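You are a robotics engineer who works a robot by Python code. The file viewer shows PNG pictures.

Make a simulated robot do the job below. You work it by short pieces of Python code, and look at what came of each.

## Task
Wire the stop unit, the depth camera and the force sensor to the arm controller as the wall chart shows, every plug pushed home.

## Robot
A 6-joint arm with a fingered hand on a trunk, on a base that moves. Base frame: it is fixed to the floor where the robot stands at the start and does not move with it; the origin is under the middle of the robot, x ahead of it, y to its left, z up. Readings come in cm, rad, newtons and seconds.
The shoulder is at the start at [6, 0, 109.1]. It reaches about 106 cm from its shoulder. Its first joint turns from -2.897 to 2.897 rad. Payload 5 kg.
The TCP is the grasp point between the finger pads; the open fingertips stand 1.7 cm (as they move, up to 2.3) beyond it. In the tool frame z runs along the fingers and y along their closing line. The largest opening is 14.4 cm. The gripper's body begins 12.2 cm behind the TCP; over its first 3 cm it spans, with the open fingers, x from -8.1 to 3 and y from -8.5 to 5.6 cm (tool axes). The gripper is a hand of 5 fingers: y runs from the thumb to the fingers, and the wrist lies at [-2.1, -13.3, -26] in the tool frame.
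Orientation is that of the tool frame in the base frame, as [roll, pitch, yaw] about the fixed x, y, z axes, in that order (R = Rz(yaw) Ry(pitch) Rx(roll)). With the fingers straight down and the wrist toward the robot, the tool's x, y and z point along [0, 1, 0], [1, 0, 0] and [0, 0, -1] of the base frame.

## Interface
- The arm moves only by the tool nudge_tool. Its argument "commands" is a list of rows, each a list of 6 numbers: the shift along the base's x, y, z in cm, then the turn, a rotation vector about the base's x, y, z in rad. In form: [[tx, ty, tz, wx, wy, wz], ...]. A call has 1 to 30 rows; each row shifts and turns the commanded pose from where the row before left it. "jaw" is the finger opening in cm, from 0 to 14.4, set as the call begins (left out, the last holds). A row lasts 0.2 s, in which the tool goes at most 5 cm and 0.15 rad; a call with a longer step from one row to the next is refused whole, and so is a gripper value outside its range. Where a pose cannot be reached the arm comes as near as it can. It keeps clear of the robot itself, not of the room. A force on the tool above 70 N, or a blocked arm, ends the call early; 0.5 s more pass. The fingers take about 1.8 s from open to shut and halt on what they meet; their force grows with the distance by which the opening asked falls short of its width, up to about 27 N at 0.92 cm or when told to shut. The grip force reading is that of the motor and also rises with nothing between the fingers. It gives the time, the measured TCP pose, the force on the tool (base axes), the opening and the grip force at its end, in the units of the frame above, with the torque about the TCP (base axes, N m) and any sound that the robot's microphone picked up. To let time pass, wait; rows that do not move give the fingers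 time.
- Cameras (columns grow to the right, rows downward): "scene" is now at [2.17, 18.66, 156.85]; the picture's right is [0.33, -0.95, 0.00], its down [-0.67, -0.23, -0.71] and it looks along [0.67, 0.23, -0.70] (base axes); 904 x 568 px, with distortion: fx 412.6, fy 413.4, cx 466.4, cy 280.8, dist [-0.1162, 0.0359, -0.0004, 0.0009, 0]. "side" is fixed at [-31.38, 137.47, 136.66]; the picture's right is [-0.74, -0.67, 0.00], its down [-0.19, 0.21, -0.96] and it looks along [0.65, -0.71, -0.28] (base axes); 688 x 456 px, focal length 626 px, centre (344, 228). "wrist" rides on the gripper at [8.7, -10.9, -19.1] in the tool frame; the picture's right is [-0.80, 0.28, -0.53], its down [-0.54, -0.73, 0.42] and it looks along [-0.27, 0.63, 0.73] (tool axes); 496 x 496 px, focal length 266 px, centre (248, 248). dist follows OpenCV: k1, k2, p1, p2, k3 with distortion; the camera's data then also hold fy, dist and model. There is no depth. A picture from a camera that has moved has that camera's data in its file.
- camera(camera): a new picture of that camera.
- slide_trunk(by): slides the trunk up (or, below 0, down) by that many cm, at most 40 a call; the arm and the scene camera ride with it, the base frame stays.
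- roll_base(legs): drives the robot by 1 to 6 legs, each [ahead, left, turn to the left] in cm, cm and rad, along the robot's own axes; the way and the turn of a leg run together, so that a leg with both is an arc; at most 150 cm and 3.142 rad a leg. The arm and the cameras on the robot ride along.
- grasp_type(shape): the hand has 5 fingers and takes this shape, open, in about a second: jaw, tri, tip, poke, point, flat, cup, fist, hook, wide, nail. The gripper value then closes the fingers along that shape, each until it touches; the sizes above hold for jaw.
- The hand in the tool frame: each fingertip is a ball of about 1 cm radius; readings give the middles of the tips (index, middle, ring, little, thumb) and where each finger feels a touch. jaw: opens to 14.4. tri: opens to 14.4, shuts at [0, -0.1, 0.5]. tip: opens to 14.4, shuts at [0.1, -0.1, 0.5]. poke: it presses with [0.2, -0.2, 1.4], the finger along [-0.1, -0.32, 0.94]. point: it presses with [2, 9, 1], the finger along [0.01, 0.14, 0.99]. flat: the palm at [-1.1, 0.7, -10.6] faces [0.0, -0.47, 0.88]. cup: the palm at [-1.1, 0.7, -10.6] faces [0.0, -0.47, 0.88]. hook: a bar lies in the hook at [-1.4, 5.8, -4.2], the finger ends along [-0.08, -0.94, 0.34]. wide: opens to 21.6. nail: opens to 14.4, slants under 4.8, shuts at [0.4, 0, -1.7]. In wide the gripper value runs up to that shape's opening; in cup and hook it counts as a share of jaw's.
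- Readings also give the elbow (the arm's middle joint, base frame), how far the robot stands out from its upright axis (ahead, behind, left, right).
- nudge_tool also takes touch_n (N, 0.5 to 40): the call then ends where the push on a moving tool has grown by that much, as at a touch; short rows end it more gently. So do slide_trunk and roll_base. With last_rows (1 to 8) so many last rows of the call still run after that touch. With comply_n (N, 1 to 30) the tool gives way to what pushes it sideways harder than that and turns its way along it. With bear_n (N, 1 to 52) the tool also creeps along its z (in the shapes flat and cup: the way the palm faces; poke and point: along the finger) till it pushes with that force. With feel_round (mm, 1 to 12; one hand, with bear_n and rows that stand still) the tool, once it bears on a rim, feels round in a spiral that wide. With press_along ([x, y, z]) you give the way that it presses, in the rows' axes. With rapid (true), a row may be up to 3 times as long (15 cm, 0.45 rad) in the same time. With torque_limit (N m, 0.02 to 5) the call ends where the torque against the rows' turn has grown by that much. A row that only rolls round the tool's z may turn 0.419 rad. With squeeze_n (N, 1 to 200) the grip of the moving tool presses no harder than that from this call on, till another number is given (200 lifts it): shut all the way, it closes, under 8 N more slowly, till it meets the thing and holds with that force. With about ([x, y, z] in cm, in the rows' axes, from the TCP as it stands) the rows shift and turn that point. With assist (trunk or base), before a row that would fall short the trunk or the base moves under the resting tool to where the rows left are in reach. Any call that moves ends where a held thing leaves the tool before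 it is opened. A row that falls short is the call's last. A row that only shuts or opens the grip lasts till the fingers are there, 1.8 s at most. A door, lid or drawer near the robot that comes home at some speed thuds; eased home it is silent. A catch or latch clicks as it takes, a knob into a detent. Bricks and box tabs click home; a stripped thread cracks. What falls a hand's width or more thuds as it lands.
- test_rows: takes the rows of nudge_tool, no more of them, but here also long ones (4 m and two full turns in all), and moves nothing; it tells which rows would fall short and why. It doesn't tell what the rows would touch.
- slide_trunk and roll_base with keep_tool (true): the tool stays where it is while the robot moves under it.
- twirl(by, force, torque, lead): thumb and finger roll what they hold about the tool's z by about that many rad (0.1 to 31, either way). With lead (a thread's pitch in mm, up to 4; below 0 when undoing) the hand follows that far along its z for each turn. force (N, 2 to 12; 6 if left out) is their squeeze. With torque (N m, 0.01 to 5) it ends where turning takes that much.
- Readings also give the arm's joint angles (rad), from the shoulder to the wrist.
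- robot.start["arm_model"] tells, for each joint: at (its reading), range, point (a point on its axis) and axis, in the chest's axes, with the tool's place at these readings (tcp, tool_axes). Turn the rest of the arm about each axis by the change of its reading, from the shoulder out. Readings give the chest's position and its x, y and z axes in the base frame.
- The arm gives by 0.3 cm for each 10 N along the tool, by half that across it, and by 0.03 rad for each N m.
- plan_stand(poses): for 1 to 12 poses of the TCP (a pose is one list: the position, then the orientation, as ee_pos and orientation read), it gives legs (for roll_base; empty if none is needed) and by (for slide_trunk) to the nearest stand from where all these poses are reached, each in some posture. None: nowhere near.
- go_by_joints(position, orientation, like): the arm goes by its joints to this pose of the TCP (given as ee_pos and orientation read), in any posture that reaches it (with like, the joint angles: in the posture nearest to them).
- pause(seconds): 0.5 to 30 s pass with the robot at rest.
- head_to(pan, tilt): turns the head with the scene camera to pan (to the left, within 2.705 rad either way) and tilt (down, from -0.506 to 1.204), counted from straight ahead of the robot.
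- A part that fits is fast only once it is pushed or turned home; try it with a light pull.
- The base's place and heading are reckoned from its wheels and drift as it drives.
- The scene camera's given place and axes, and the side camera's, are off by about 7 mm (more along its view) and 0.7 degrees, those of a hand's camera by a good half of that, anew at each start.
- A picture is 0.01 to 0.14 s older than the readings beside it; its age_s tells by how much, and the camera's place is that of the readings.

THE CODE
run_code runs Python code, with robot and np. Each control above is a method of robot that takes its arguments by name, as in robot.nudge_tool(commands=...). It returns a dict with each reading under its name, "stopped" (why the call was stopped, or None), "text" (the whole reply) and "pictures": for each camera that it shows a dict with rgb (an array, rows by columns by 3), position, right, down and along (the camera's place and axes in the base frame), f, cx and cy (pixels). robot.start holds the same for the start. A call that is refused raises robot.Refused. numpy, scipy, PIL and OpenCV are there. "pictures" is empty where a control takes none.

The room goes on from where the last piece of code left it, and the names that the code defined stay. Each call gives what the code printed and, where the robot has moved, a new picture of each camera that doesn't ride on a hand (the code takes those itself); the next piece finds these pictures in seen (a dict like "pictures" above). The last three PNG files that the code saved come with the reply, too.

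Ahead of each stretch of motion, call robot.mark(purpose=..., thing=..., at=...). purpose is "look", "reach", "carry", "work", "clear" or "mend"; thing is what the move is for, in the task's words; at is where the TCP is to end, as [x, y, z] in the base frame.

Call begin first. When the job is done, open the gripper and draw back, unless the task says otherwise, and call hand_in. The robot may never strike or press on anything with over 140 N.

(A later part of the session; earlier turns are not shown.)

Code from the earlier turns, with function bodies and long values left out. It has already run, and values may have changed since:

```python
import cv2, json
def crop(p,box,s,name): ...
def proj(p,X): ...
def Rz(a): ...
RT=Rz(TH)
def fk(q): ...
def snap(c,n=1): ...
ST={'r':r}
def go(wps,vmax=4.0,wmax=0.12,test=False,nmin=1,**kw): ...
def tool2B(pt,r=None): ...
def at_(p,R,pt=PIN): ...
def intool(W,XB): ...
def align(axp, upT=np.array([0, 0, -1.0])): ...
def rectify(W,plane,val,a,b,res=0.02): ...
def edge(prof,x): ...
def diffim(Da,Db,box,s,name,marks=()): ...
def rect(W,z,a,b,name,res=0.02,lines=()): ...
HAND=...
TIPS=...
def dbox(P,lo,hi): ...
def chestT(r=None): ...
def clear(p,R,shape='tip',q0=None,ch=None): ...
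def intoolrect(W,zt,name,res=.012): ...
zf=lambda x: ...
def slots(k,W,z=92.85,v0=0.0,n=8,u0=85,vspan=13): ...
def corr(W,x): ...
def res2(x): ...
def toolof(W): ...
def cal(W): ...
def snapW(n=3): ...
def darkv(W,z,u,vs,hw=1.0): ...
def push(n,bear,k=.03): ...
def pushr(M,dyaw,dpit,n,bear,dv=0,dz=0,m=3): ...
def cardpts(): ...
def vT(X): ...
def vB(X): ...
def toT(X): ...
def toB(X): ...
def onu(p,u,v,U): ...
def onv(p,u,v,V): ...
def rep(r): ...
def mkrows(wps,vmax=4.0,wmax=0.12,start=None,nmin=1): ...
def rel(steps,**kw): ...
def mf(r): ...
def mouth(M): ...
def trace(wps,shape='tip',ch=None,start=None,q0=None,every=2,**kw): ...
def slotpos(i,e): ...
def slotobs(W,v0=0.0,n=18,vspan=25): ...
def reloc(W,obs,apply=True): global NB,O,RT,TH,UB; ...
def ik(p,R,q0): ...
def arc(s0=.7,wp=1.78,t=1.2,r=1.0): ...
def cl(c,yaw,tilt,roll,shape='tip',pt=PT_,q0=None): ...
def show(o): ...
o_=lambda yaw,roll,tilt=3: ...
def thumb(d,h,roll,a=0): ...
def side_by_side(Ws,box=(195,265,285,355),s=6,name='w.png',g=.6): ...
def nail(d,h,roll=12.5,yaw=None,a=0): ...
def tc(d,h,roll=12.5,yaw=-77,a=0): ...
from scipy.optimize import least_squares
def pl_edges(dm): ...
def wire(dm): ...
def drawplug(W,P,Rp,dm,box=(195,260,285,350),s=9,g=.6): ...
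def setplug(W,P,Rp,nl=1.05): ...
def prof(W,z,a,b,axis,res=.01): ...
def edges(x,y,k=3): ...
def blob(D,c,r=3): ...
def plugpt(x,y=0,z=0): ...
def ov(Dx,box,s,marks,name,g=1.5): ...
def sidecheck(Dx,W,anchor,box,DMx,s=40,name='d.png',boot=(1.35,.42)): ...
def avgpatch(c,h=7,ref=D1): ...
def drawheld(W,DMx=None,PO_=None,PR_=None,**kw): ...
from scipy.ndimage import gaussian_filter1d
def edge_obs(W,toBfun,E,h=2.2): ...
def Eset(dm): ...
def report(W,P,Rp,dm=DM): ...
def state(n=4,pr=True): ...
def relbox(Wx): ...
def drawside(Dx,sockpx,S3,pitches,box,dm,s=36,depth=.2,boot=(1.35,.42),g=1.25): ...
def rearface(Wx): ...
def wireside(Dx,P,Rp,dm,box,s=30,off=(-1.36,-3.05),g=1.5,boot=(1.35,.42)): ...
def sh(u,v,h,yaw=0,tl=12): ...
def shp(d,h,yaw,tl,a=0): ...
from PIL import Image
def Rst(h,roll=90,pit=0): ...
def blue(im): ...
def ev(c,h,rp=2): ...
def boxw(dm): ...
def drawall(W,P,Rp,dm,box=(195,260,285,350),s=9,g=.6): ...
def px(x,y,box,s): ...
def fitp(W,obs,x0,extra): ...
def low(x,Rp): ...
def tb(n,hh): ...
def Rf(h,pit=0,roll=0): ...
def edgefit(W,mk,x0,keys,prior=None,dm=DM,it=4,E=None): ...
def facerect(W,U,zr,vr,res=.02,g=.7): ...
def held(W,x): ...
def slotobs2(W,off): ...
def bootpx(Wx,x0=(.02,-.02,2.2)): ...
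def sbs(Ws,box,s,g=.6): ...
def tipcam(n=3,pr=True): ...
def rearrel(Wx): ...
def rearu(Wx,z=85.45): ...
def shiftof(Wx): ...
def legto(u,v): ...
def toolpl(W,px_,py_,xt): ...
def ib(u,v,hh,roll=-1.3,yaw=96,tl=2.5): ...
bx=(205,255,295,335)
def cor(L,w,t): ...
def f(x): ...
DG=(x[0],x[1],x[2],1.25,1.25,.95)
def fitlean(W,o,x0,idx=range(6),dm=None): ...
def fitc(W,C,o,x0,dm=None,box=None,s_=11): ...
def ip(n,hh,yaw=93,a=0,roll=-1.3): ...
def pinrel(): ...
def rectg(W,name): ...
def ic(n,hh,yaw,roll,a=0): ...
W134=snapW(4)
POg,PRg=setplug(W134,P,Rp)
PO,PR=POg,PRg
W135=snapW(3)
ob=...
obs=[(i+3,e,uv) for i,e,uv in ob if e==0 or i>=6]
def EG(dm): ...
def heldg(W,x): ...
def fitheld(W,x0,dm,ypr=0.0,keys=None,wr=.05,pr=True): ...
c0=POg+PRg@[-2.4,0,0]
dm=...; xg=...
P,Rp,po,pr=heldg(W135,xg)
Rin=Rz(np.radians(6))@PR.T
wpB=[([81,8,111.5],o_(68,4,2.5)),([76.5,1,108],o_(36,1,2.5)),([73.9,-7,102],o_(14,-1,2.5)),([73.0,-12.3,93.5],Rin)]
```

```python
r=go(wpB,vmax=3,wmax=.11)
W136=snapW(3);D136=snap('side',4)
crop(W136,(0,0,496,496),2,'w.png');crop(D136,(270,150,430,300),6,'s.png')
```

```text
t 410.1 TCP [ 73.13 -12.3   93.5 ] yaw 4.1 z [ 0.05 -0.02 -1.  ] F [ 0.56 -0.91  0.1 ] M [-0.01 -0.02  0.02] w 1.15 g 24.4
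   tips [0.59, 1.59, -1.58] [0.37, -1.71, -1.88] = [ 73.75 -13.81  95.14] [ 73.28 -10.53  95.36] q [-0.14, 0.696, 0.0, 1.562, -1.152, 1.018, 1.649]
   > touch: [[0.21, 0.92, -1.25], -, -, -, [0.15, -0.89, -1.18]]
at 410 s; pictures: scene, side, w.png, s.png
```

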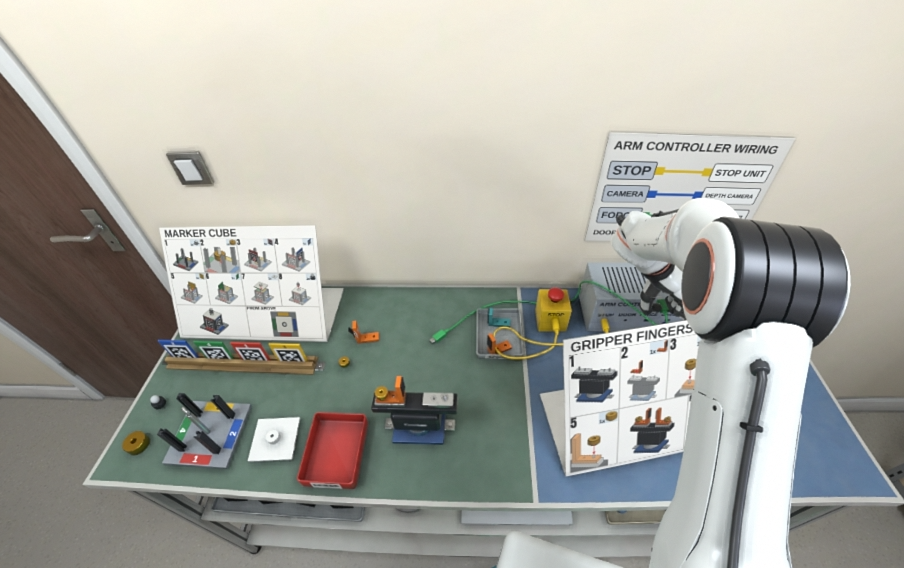

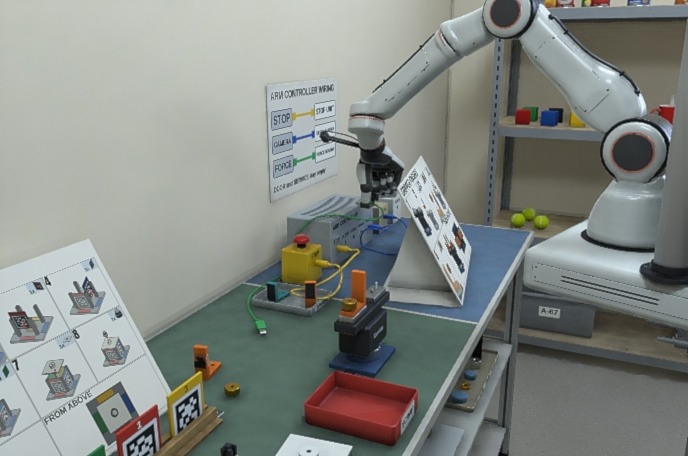

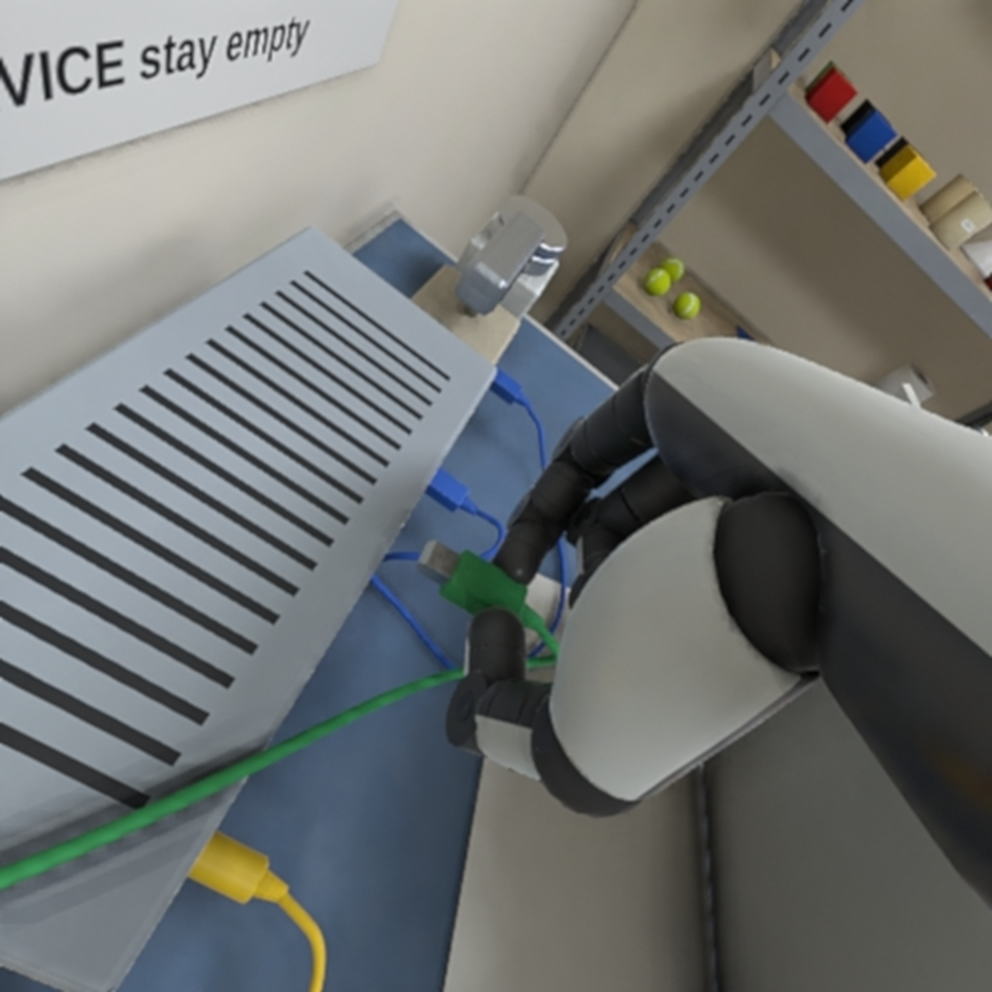

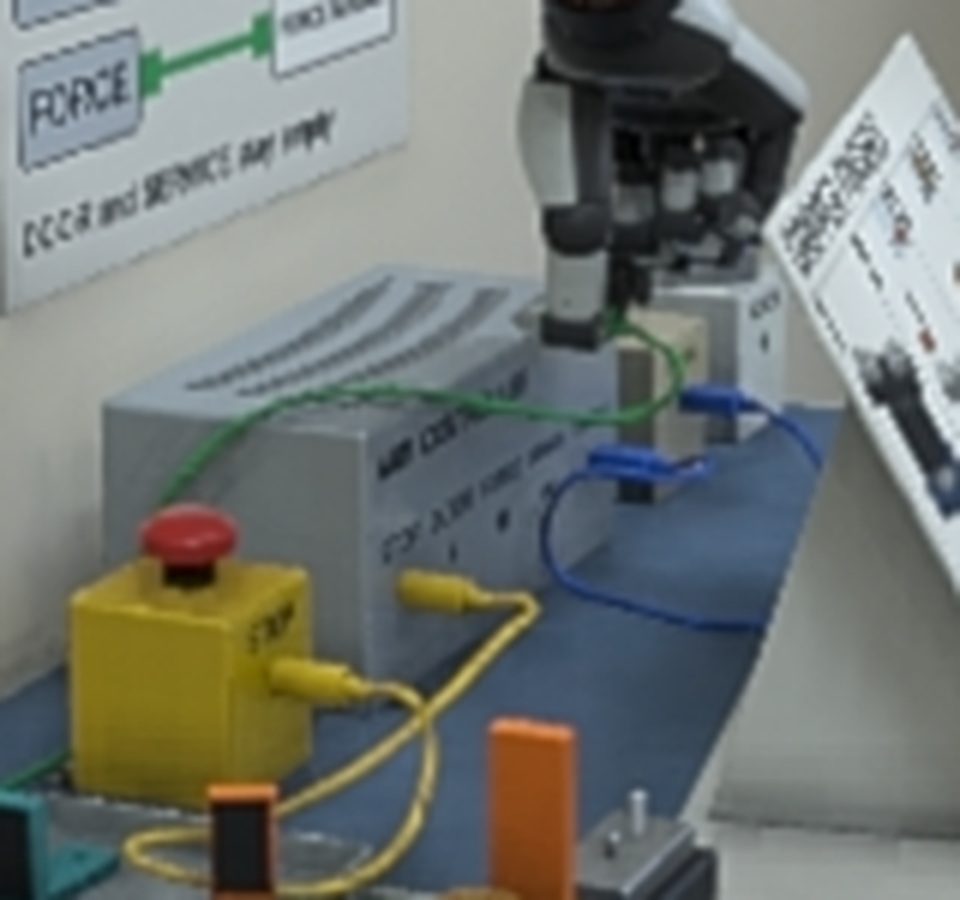

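```python
def slotfit(W,idx=range(19),apply=False,pr=True):
    # measure each slot end near its predicted place
    im,A_,B_=rectify(W,'z',93.14,(78.4,91.2),(-25,0),.02);g=im.mean(2);out=[]
    for i in idx:
        for e in (0,1):
            s=slotpos(i,e);uv=proj(W,toB(s))
            if not(10<uv[0]<486 and 10<uv[1]<486): continue
            mm=((A_>s[0]+.7)&(A_<s[0]+2.2)) if e==0 else ((A_<s[0]-.7)&(A_>s[0]-2.2))
            if not 4<proj(W,toB(s+[2.2 if e==0 else -2.2,0,0]))[0]: continue
            j=np.abs(B_-s[1]).argmin();p_=gaussian_filter1d(g[mm].mean(0),6)[j-26:j+27];jj=p_.argmin()
            if jj in(0,52) or p_.max()-p_.min()<15: continue
            j=j-26+jj;col=g[:,j-5:j+6].mean(1);m=(A_>s[0]-.9)&(A_<s[0]+.9);ue=edge(col[m],A_[m])
            out.append((i,e,proj(W,toB([ue,B_[j],93.14]))))
    import io,contextlib
    if pr: return reloc(W,out,apply),out
    with contextlib.redirect_stdout(io.StringIO()): return reloc(W,out,apply),out
x,ob=slotfit(W136,range(1,19))
im=cv2.resize(W136['rgb'],None,fx=3,fy=3,interpolation=cv2.INTER_CUBIC)
for i,e,uv in ob: cv2.circle(im,tuple(((uv+.5)*3).astype(int)),3,(255,0,0),-1)
for i in range(19):
    for e in (0,1): cv2.circle(im,tuple(((proj(W136,toB(slotpos(i,e)))+.5)*3).astype(int)),2,(0,255,0),-1)
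Image.fromarray(im[300:1300,0:900]).save('w.png')
Image.fromarray(sbs([W135,W136],bx,8)).save('w2.png')
a=sbs([D136],(345,190,385,225),20,g=.7);b=sbs([D136],(240,305,280,340),20,g=.7)
Image.fromarray(np.concatenate([a,b],1)).save('s.png')
```

```text
shift [ 0.07  0.13 -0.06] rot deg 0.22 rms 0.9 32
at 410 s; pictures: w.png, w2.png, s.png
```

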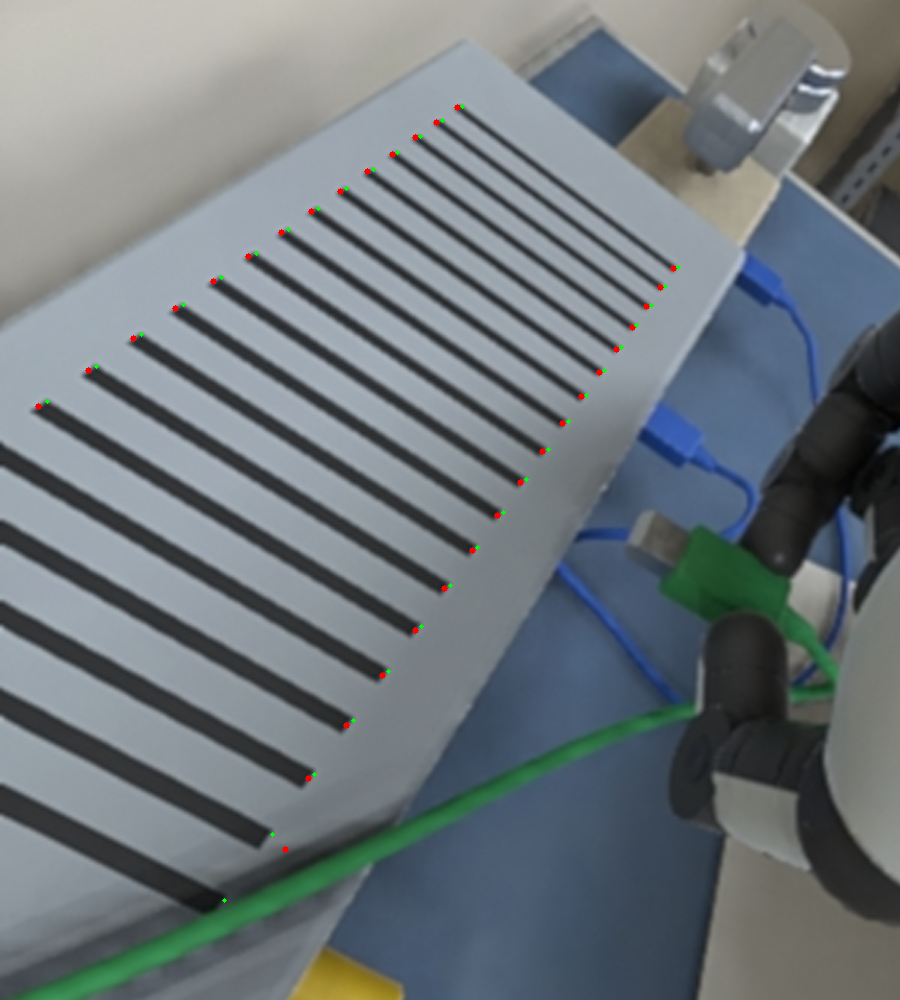

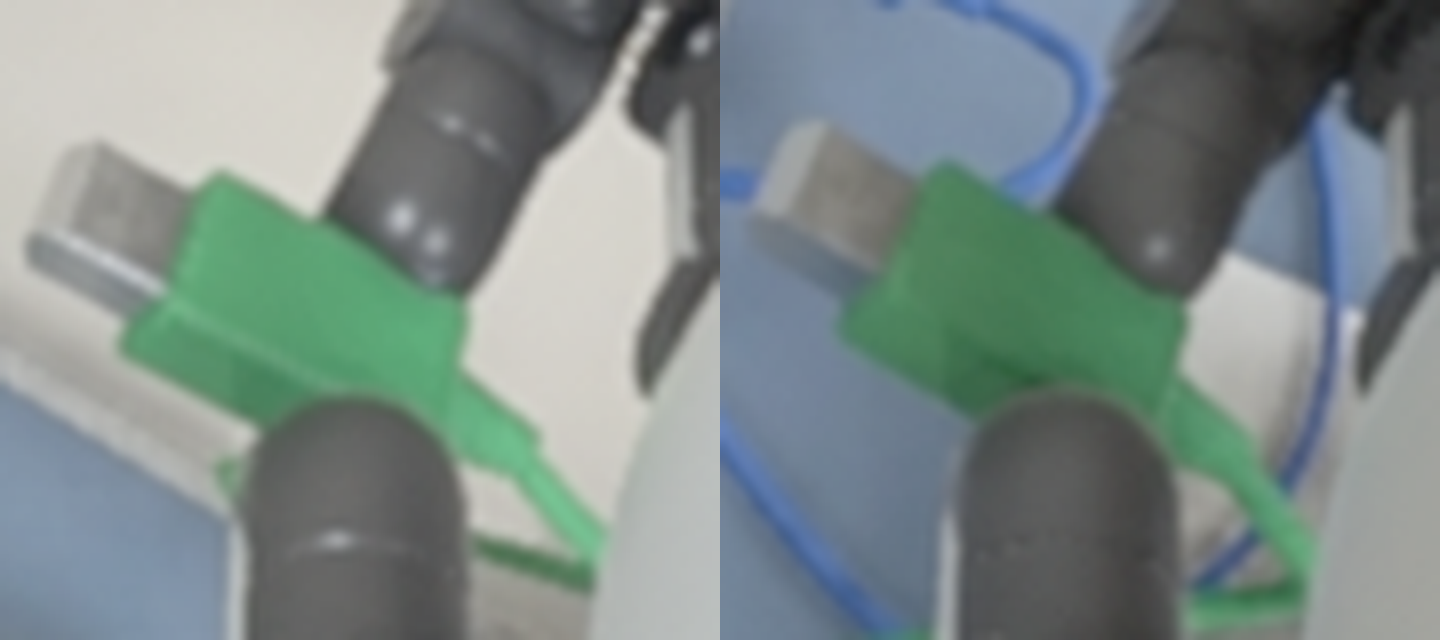

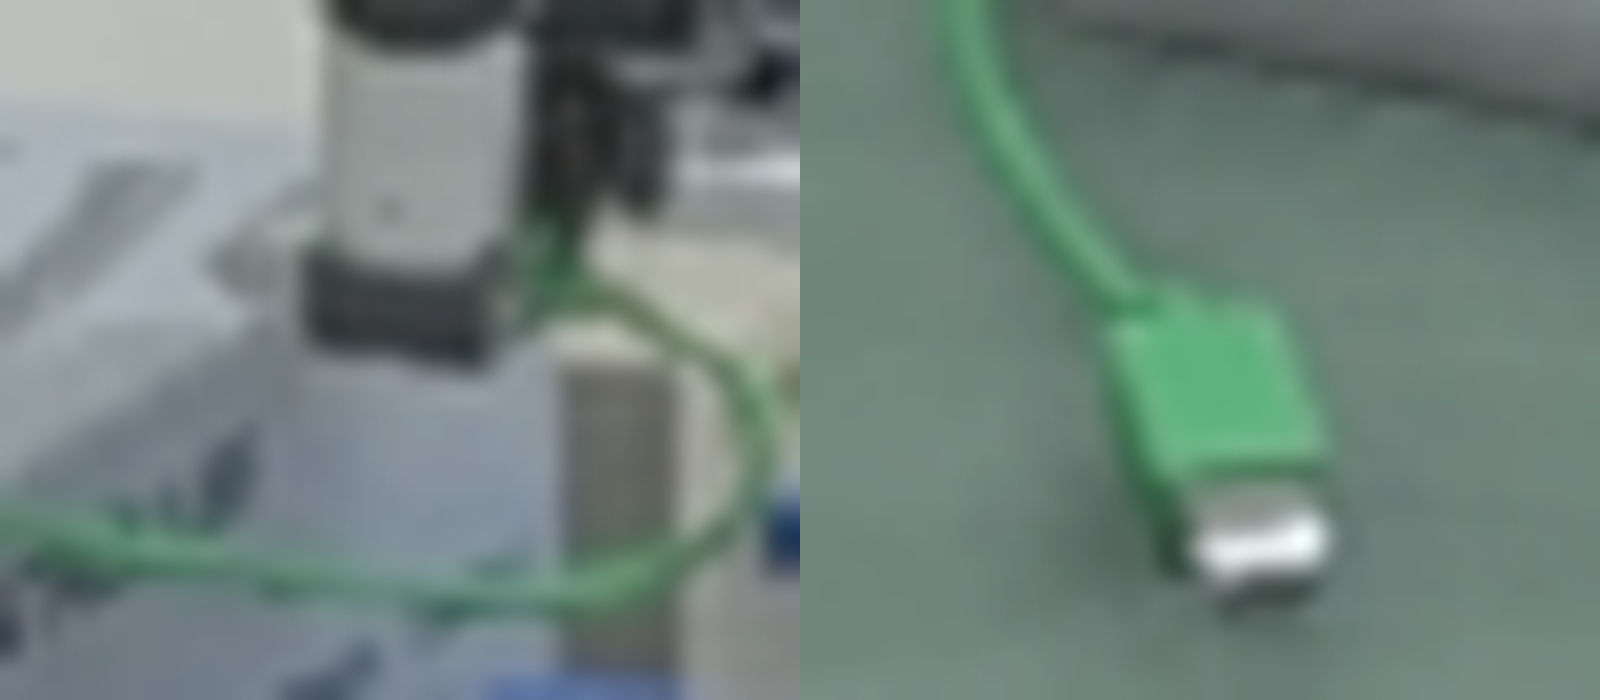

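```python
x,ob=slotfit(W136,range(2,19),apply=True);rep(ST['r'])
DG2=(3.2,1.68,1.22,1.3,1.22,.8)
def fitheld(W,x0,dm=DG2,ypr=0.0,keys=None,fixp=None,pr=True):
    x=np.array(x0,float);E=EG(dm)
    if keys: E={k:E[k] for k in keys}
    for i in range(4):
        P,Rp=heldg(W,x)[:2];ob=edge_obs(W,lambda X:toB(X@Rp.T+P),E,h=2.0 if i<2 else 1.3)
        def f(y):
            P,Rp=heldg(W,y)[:2];return np.concatenate([((proj(W,toB(X@Rp.T+P))-uv)@nn)/np.sqrt(len(X)/4) for X,uv,nn,off,g in ob.values()]+[[(y[1]-ypr)*8,y[5]*1.,y[4]*.01 if fixp is None else (y[4]-fixp)]])
        s=least_squares(f,x,loss='soft_l1',f_scale=.3);x=s.x
    P,Rp,po,pr_=heldg(W,x);ob=edge_obs(W,lambda X:toB(X@Rp.T+P),E,h=1.3)
    if pr: print(x.round(2),'tip',po+pr_@[dm[3],0,0],' '.join('%s %.2f/%.0f'%(k,o[3].mean(),np.degrees(np.polyfit(np.linspace(0,np.linalg.norm(o[1][-1]-o[1][0]),len(o[3])),o[3],1)[0])) for k,o in ob.items()))
    return x
for W_ in (W134,W135,W136):
    for fp in (None,0,-5):
        xg=fitheld(W_,[.43,0,-1.2,-2,0,0],fixp=fp,ypr=-.03)
xg=fitheld(W136,[.43,0,-1.2,-4,0,0],ypr=-.03)
P,Rp,po,pr=heldg(W136,xg)
Image.fromarray(drawall(W136,P,Rp,DG2,(200,260,290,335),12,g=.6)).save('w2.png')
```

```text
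shift [ 0.08  0.12 -0.07] rot deg 0.16 rms 0.13 31
t 410.1 TCP [ 73.05 -12.4   93.5 ] yaw 4.0 z [ 0.05 -0.02 -1.  ] F [ 0.55 -0.91  0.1 ] M [-0.01 -0.02  0.02] w 1.15 g 24.4
   tips [0.59, 1.59, -1.58] [0.37, -1.71, -1.88] = [ 73.67 -13.91  95.14] [ 73.21 -10.63  95.36] q [-0.14, 0.696, 0.0, 1.562, -1.152, 1.018, 1.649]
   > touch: [[0.21, 0.92, -1.25], -, -, -, [0.15, -0.89, -1.18]]
[ 0.43 -0.12 -1.27 -2.12 -0.41  0.02] tip [ 4.13 -0.11 -1.13] far_f -0.23/-1 far_m -0.17/2 near_bot 0.39/-1 rear -0.09/-4 front -0.34/-1 fvert 0.78/-3 nfar -0.52/-1 nbot 0.09/1
[ 0.42 -0.11 -1.25 -2.31 -0.03  0.03] tip [ 4.12 -0.08 -1.09] far_f -0.25/-1 far_m -0.17/2 near_bot 0.42/-1 rear -0.05/-4 front -0.37/-1 fvert 0.78/-3 nfar -0.49/-1 nbot 0.06/1
[ 0.56 -0.25 -1.45 -0.76 -3.45 -0.06] tip [ 4.25 -0.32 -1.51] far_f -0.02/-2 far_m -0.14/1 near_bot 0.15/-1 rear -0.36/-3 front -0.13/1 fvert 0.77/-3 nfar -0.77/-1 nbot 0.11/-0
[ 0.43 -0.02 -1.15 -2.43  3.21  0.04] tip [ 4.11  0.02 -0.78] far_f -0.27/-0 far_m 0.06/5 near_bot 0.10/0 rear 0.05/-2 front 0.15/-3 fvert -0.23/-9 nfar -0.33/0 nbot 0.29/0
[ 0.47 -0.05 -1.2  -1.23  0.71 -0.01] tip [ 4.17 -0.1  -0.99] far_f -0.16/-1 far_m 0.05/5 near_bot 0.01/0 rear -0.21/-1 front 0.38/-1 fvert -0.17/-11 nfar -0.52/-0 nbot 0.29/0
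[ 0.48 -0.06 -1.2  -1.16  0.51 -0.02] tip [ 4.17 -0.1  -1.01] far_f -0.15/-1 far_m 0.04/5 near_bot 0.01/0 rear -0.25/-1 front 0.40/-1 fvert -0.19/-11 nfar -0.54/-0 nbot 0.27/0
[ 0.44  0.01 -1.13 -5.56  2.29  0.02] tip [ 4.12  0.24 -0.81] far_f -0.16/-1 far_m -0.06/6 near_bot 0.00/-0 rear 0.09/-3 front 0.00/2 fvert -0.10/-6 nfar -0.33/0 nbot 0.19/0
[ 0.48 -0.03 -1.17 -4.52  0.28 -0.02] tip [ 4.18  0.15 -0.99] far_f -0.05/-2 far_m -0.08/6 near_bot -0.06/-0 rear -0.10/-1 front 0.17/3 fvert -0.08/-7 nfar -0.47/0 nbot 0.20/0
[ 0.5  -0.04 -1.19 -4.07 -0.58 -0.04] tip [ 4.2   0.11 -1.06] far_f -0.02/-2 far_m -0.09/6 near_bot -0.10/-0 rear -0.20/-1 front 0.24/3 fvert -0.05/-8 nfar -0.53/0 nbot 0.19/-0
[ 0.44  0.01 -1.13 -5.55  2.27  0.02] tip [ 4.12  0.24 -0.81] far_f -0.16/-1 far_m -0.06/6 near_bot 0.01/-0 rear 0.09/-3 front 0.01/2 fvert -0.10/-6 nfar -0.33/0 nbot 0.18/-0
at 410 s; pictures: w2.png
```

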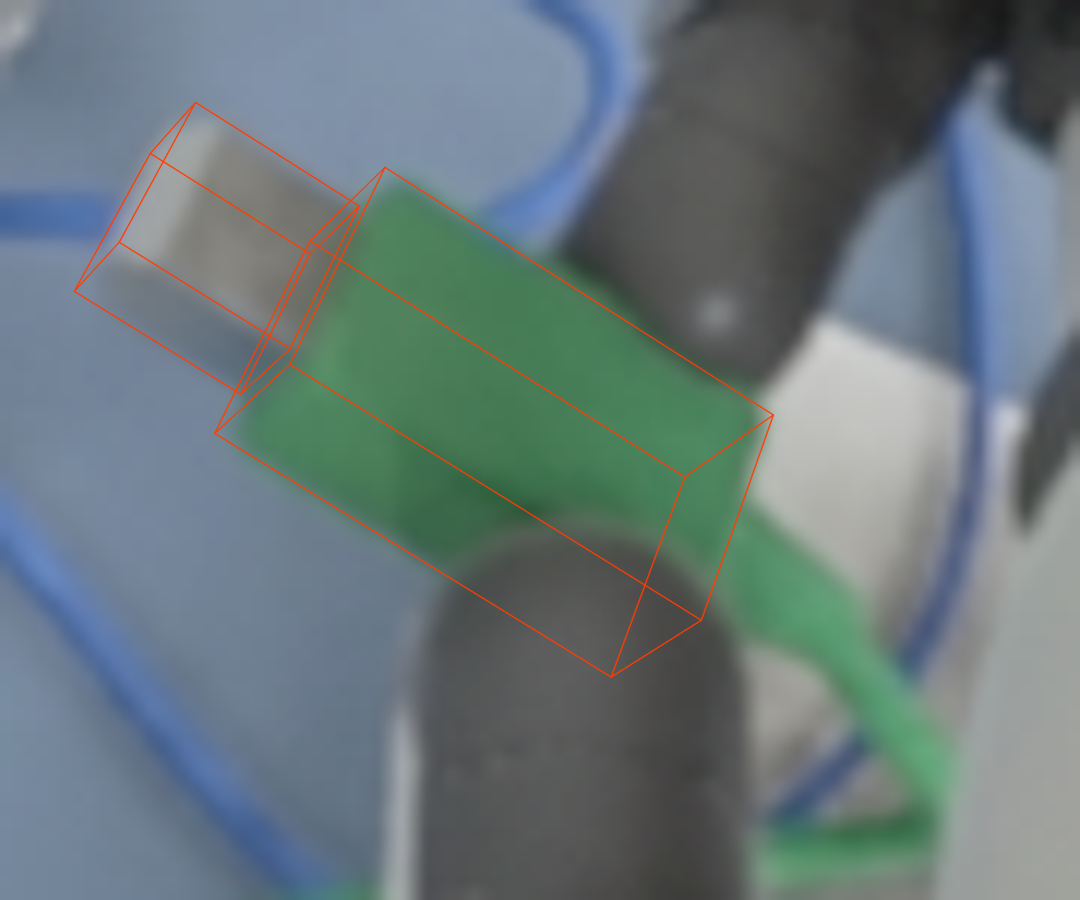

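```python
xg=np.array([.46,-.01,-1.15,-5,1.2,0]);P,Rp,PO,PR=heldg(W136,xg);TIP=PO+PR@[1.28,0,0];print(TIP)
Rin=Rz(np.radians(3))@PR.T
w=[at_([77.3,-12.5,88],Rin,TIP),at_([77.5,-12.55,85.05],Rin,TIP)]
q=trace(w,'nail',vmax=2,every=3)
r=go(w,vmax=2,wmax=.08)
W137=snapW(3);D137=snap('side',6)
crop(W137,(0,0,496,496),2,'w.png')
Image.fromarray(sbs([D137],(335,218,385,256),20,g=.7)).save('s.png')
Image.fromarray(sbs([W136,W137],bx,8)).save('w2.png')
```

```text
[ 4.13  0.19 -0.91]
0 [ 73.1 -12.4  92.9] [-0.14  0.71  0.    1.56 -1.16  1.01  1.67] err 0.0 card 3.0 7 box 4.1 21 wall 13.3
3 [ 73.2 -12.7  87.8] [-0.13  0.78  0.    1.58 -1.21  0.9   1.79] err 0.0 card 4.1 11 box 2.2 20 wall 13.8
6 [ 73.4 -12.8  83.9] [-0.13  0.86  0.    1.56 -1.26  0.86  1.87] err 0.0 card 3.2 11 box 1.9 20 wall 13.7
t 412.0 TCP [ 73.38 -12.7   83.76] yaw 5.9 z [ 0.07 -0.01 -1.  ] F [-0.91 -0.55  1.4 ] M [-0.03 -0.02  0.01] w 1.13 g 23.8
   tips [0.64, 1.61, -1.46] [0.32, -1.71, -1.78] = [ 74.09 -14.23  85.28] [ 73.41 -10.96  85.53] q [-0.126, 0.859, 0.0, 1.56, -1.246, 0.852, 1.864]
   > touch: [[0.29, 1.02, -1.11], -, -, -, [0.18, -0.81, -1.36]]
at 412 s; pictures: scene, side, w.png, s.png, w2.png
```

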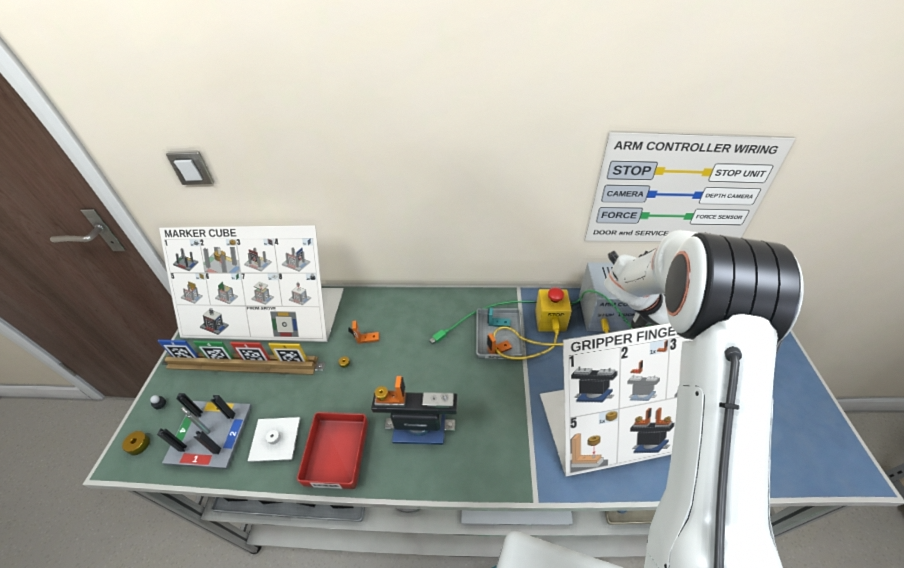

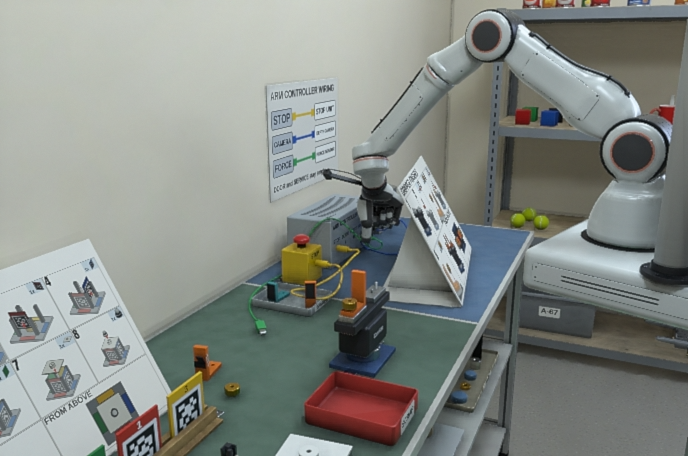

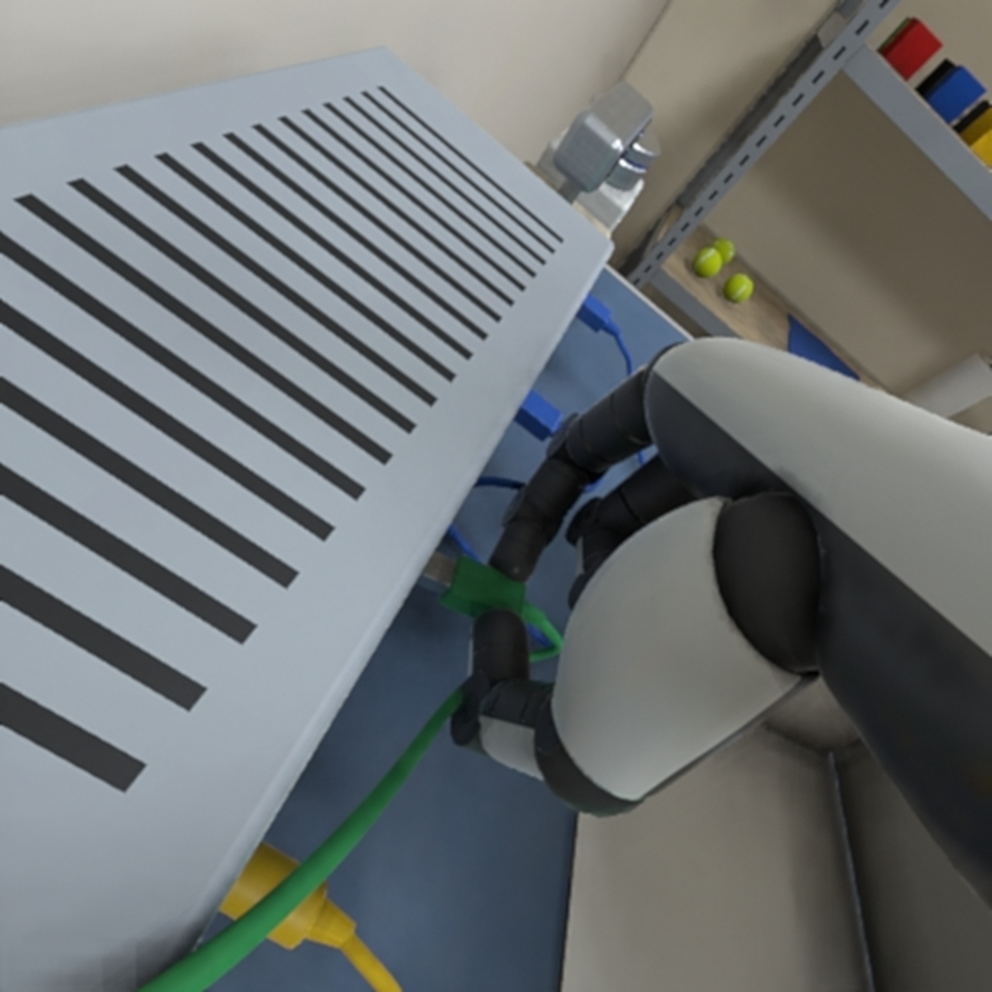

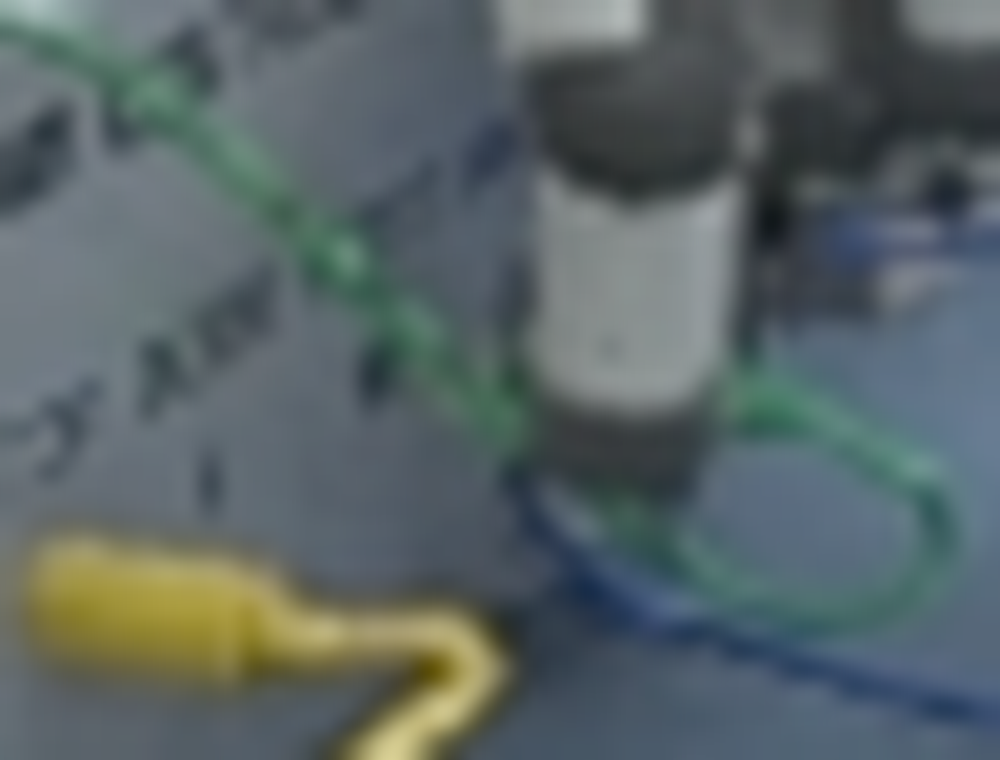

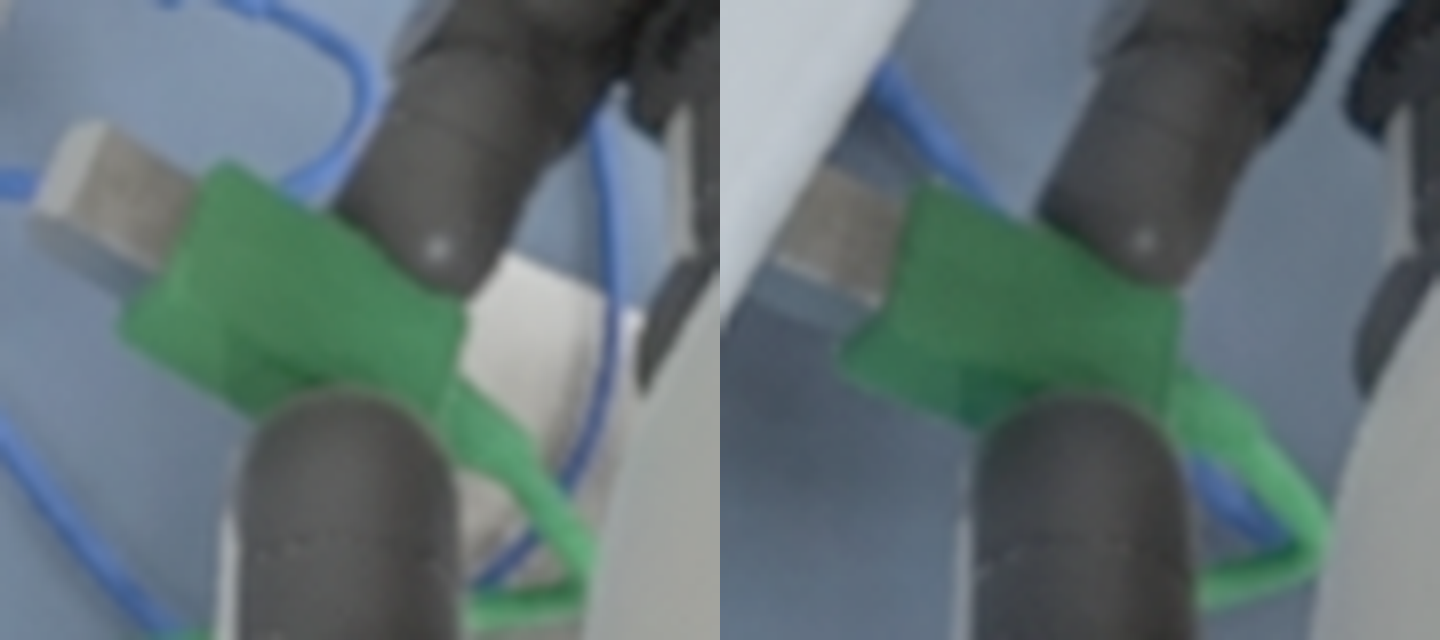

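```python
x,ob=slotfit(W137,range(0,19));
for fp in (None,0,5,10):
    xg=fitheld(W137,[.43,0,-1.2,2,4,0],fixp=fp,ypr=0)
xg=fitheld(W137,[.43,0,-1.2,2,4,0],ypr=0)
P,Rp,po,pr=heldg(W137,xg)
Image.fromarray(np.concatenate([drawall(W137,P,Rp,DG2,(205,265,285,330),10,g=.5),sbs([W137],(205,265,285,330),10,g=.5)],1)).save('w2.png')
r=ST['r'];print(mf(r))
```

```text
shift [-0.12  0.25 -0.06] rot deg 0.02 rms 0.18 31
[ 0.47  0.02 -1.11  3.47  0.74  0.02] tip [ 4.15 -0.33 -0.91] far_f -0.05/-4 far_m 0.02/7 near_bot -0.18/3 rear 0.03/-0 front -0.04/-2 fvert 0.03/-12 nfar -0.07/-1 nbot -0.06/1
[ 0.48  0.01 -1.13  3.81  0.1   0.  ] tip [ 4.16 -0.36 -0.97] far_f -0.02/-4 far_m 0.03/7 near_bot -0.20/3 rear -0.07/0 front 0.02/-1 fvert 0.06/-13 nfar -0.11/-1 nbot -0.05/1
[ 0.38  0.08 -1.02  1.63  4.14  0.1 ] tip [ 4.05 -0.15 -0.6 ] far_f -0.19/-4 far_m 0.02/7 near_bot -0.03/3 rear 0.51/-1 front -0.29/-4 fvert -0.04/-9 nfar 0.11/-1 nbot -0.17/0
[ 0.33  0.06 -1.06 -0.35  7.48  0.09] tip [ 3.98 -0.04 -0.42] far_f -0.26/-4 far_m 0.05/6 near_bot 0.02/2 rear 0.89/-1 front -0.38/-5 fvert -0.04/-6 nfar 0.21/-1 nbot -0.26/-0
[ 0.47  0.02 -1.11  3.47  0.74  0.02] tip [ 4.15 -0.33 -0.91] far_f -0.05/-4 far_m 0.02/7 near_bot -0.18/3 rear 0.03/-0 front -0.04/-2 fvert 0.03/-12 nfar -0.07/-1 nbot -0.06/1
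[-0.91 -0.55  1.4 ]
at 412 s; pictures: w2.png
```

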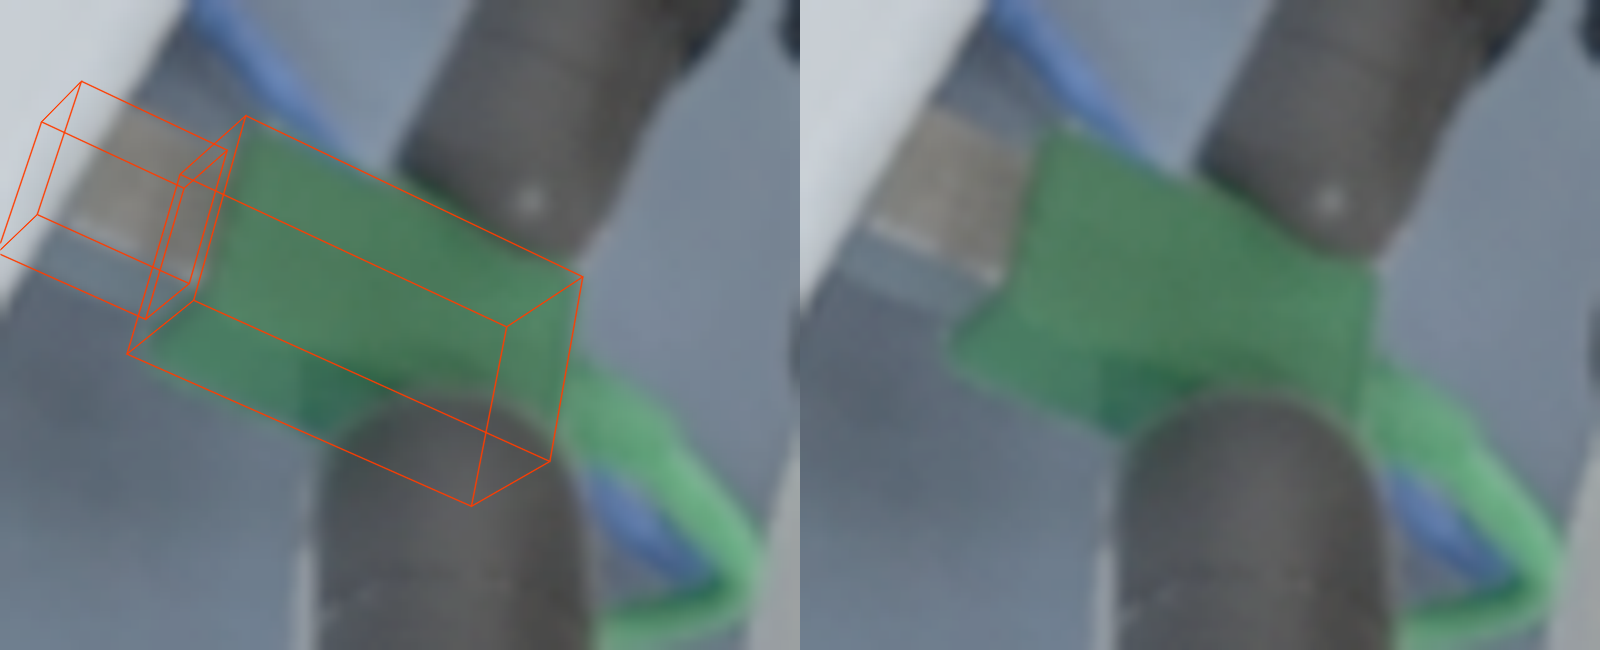

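```python
print([(i,c,r_) for i,(c,r_) in enumerate(HAND+TIPS['nail'])])
xg=np.array([.47,.02,-1.11,3.4,1,0]);P,Rp,PO,PR=heldg(W137,xg);TIP=PO+PR@[1.28,0,0];print(TIP)
def tcam2(W):
    x,_=slotfit(W,pr=False);t,Rb=toolof(W);tp=toT(t+Rb@TIP);c=np.array([80,-13,90.]);return Rz(-x[3])@(tp-c-x[:3])+c,x
tp,x=tcam2(W137);print('tip rel',tp)
S3=np.array([78.3,-12.66,84.95]);an=np.array([353.37,236.19])-proj(D137,toB(S3+x[:3]));print(an)
def sp(X): return proj(D137,toB(X))+an
for d in np.eye(3): print(d,sp(S3+d)-sp(S3))
mk=[sp(S3+x[:3]),sp(toT(tool2B(TIP)))]+[sp(toT(tool2B([xx,-5,zz]))) for xx in (0,1,2,3) for zz in (-2,-5,-8,-11)]
box=(335,195,385,250)
im=ov(D137,box,18,mk,None)
for e in boxw(DG2):
    uv=(sp(e@Rp.T+P)+.5-box[:2])*18;cv2.line(im,tuple(uv[0].astype(int)),tuple(uv[1].astype(int)),(255,255,0),1,cv2.LINE_AA)
Image.fromarray(np.concatenate([im,ov(D137,box,18,[],None)],1)).save('s.png')
```

```text
[(0, (-2.1, -13.3, -26), 5.3), (1, (-2.1, -10.9, -22.8), 4.6), (2, (-2.1, -8.3, -19.3), 4.2), (3, (-2.1, -5.5, -16.3), 3.6), (4, (0.8, -3, -14.5), 2.4), (5, (-5.5, -3, -14.5), 2.6), (6, (1, 0.5, -13), 2.3), (7, (-6, 0.5, -13), 2.2), (8, (1.4, 4, -11.3), 1.9), (9, (-2.5, 4, -11.3), 1.9), (10, (-6.3, 3.5, -11.5), 1.9), (11, (-6.3, 4, -7.5), 1.8), (12, (-3.8, 4.2, -6.5), 1.6), (13, (-1.4, 4.2, -6), 1.6), (14, (-5.3, -1, -8.5), 1.4), (15, (8.7, -10.9, -19.1), 2.3), (16, (5, -10, -19.5), 1.5), (17, (0.8, -3, -10.5), 2.7), (18, (0.5, -5.6, -7.5), 1.7), (19, (0.3, -5.0, -2.5), 1.5), (20, (0.9, 5.6, -5.5), 1.9), (21, (0.5, 3.8, -2.8), 1.4)]
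[ 4.13 -0.32 -0.89]
tip rel [ 77.4  -12.16  85.04]
[-2.76 -2.64]
[1. 0. 0.] [-3.27 -0.44]
[0. 1. 0.] [-1.45  0.97]
[0. 0. 1.] [ 0.02 -3.43]
at 412 s; pictures: s.png
```

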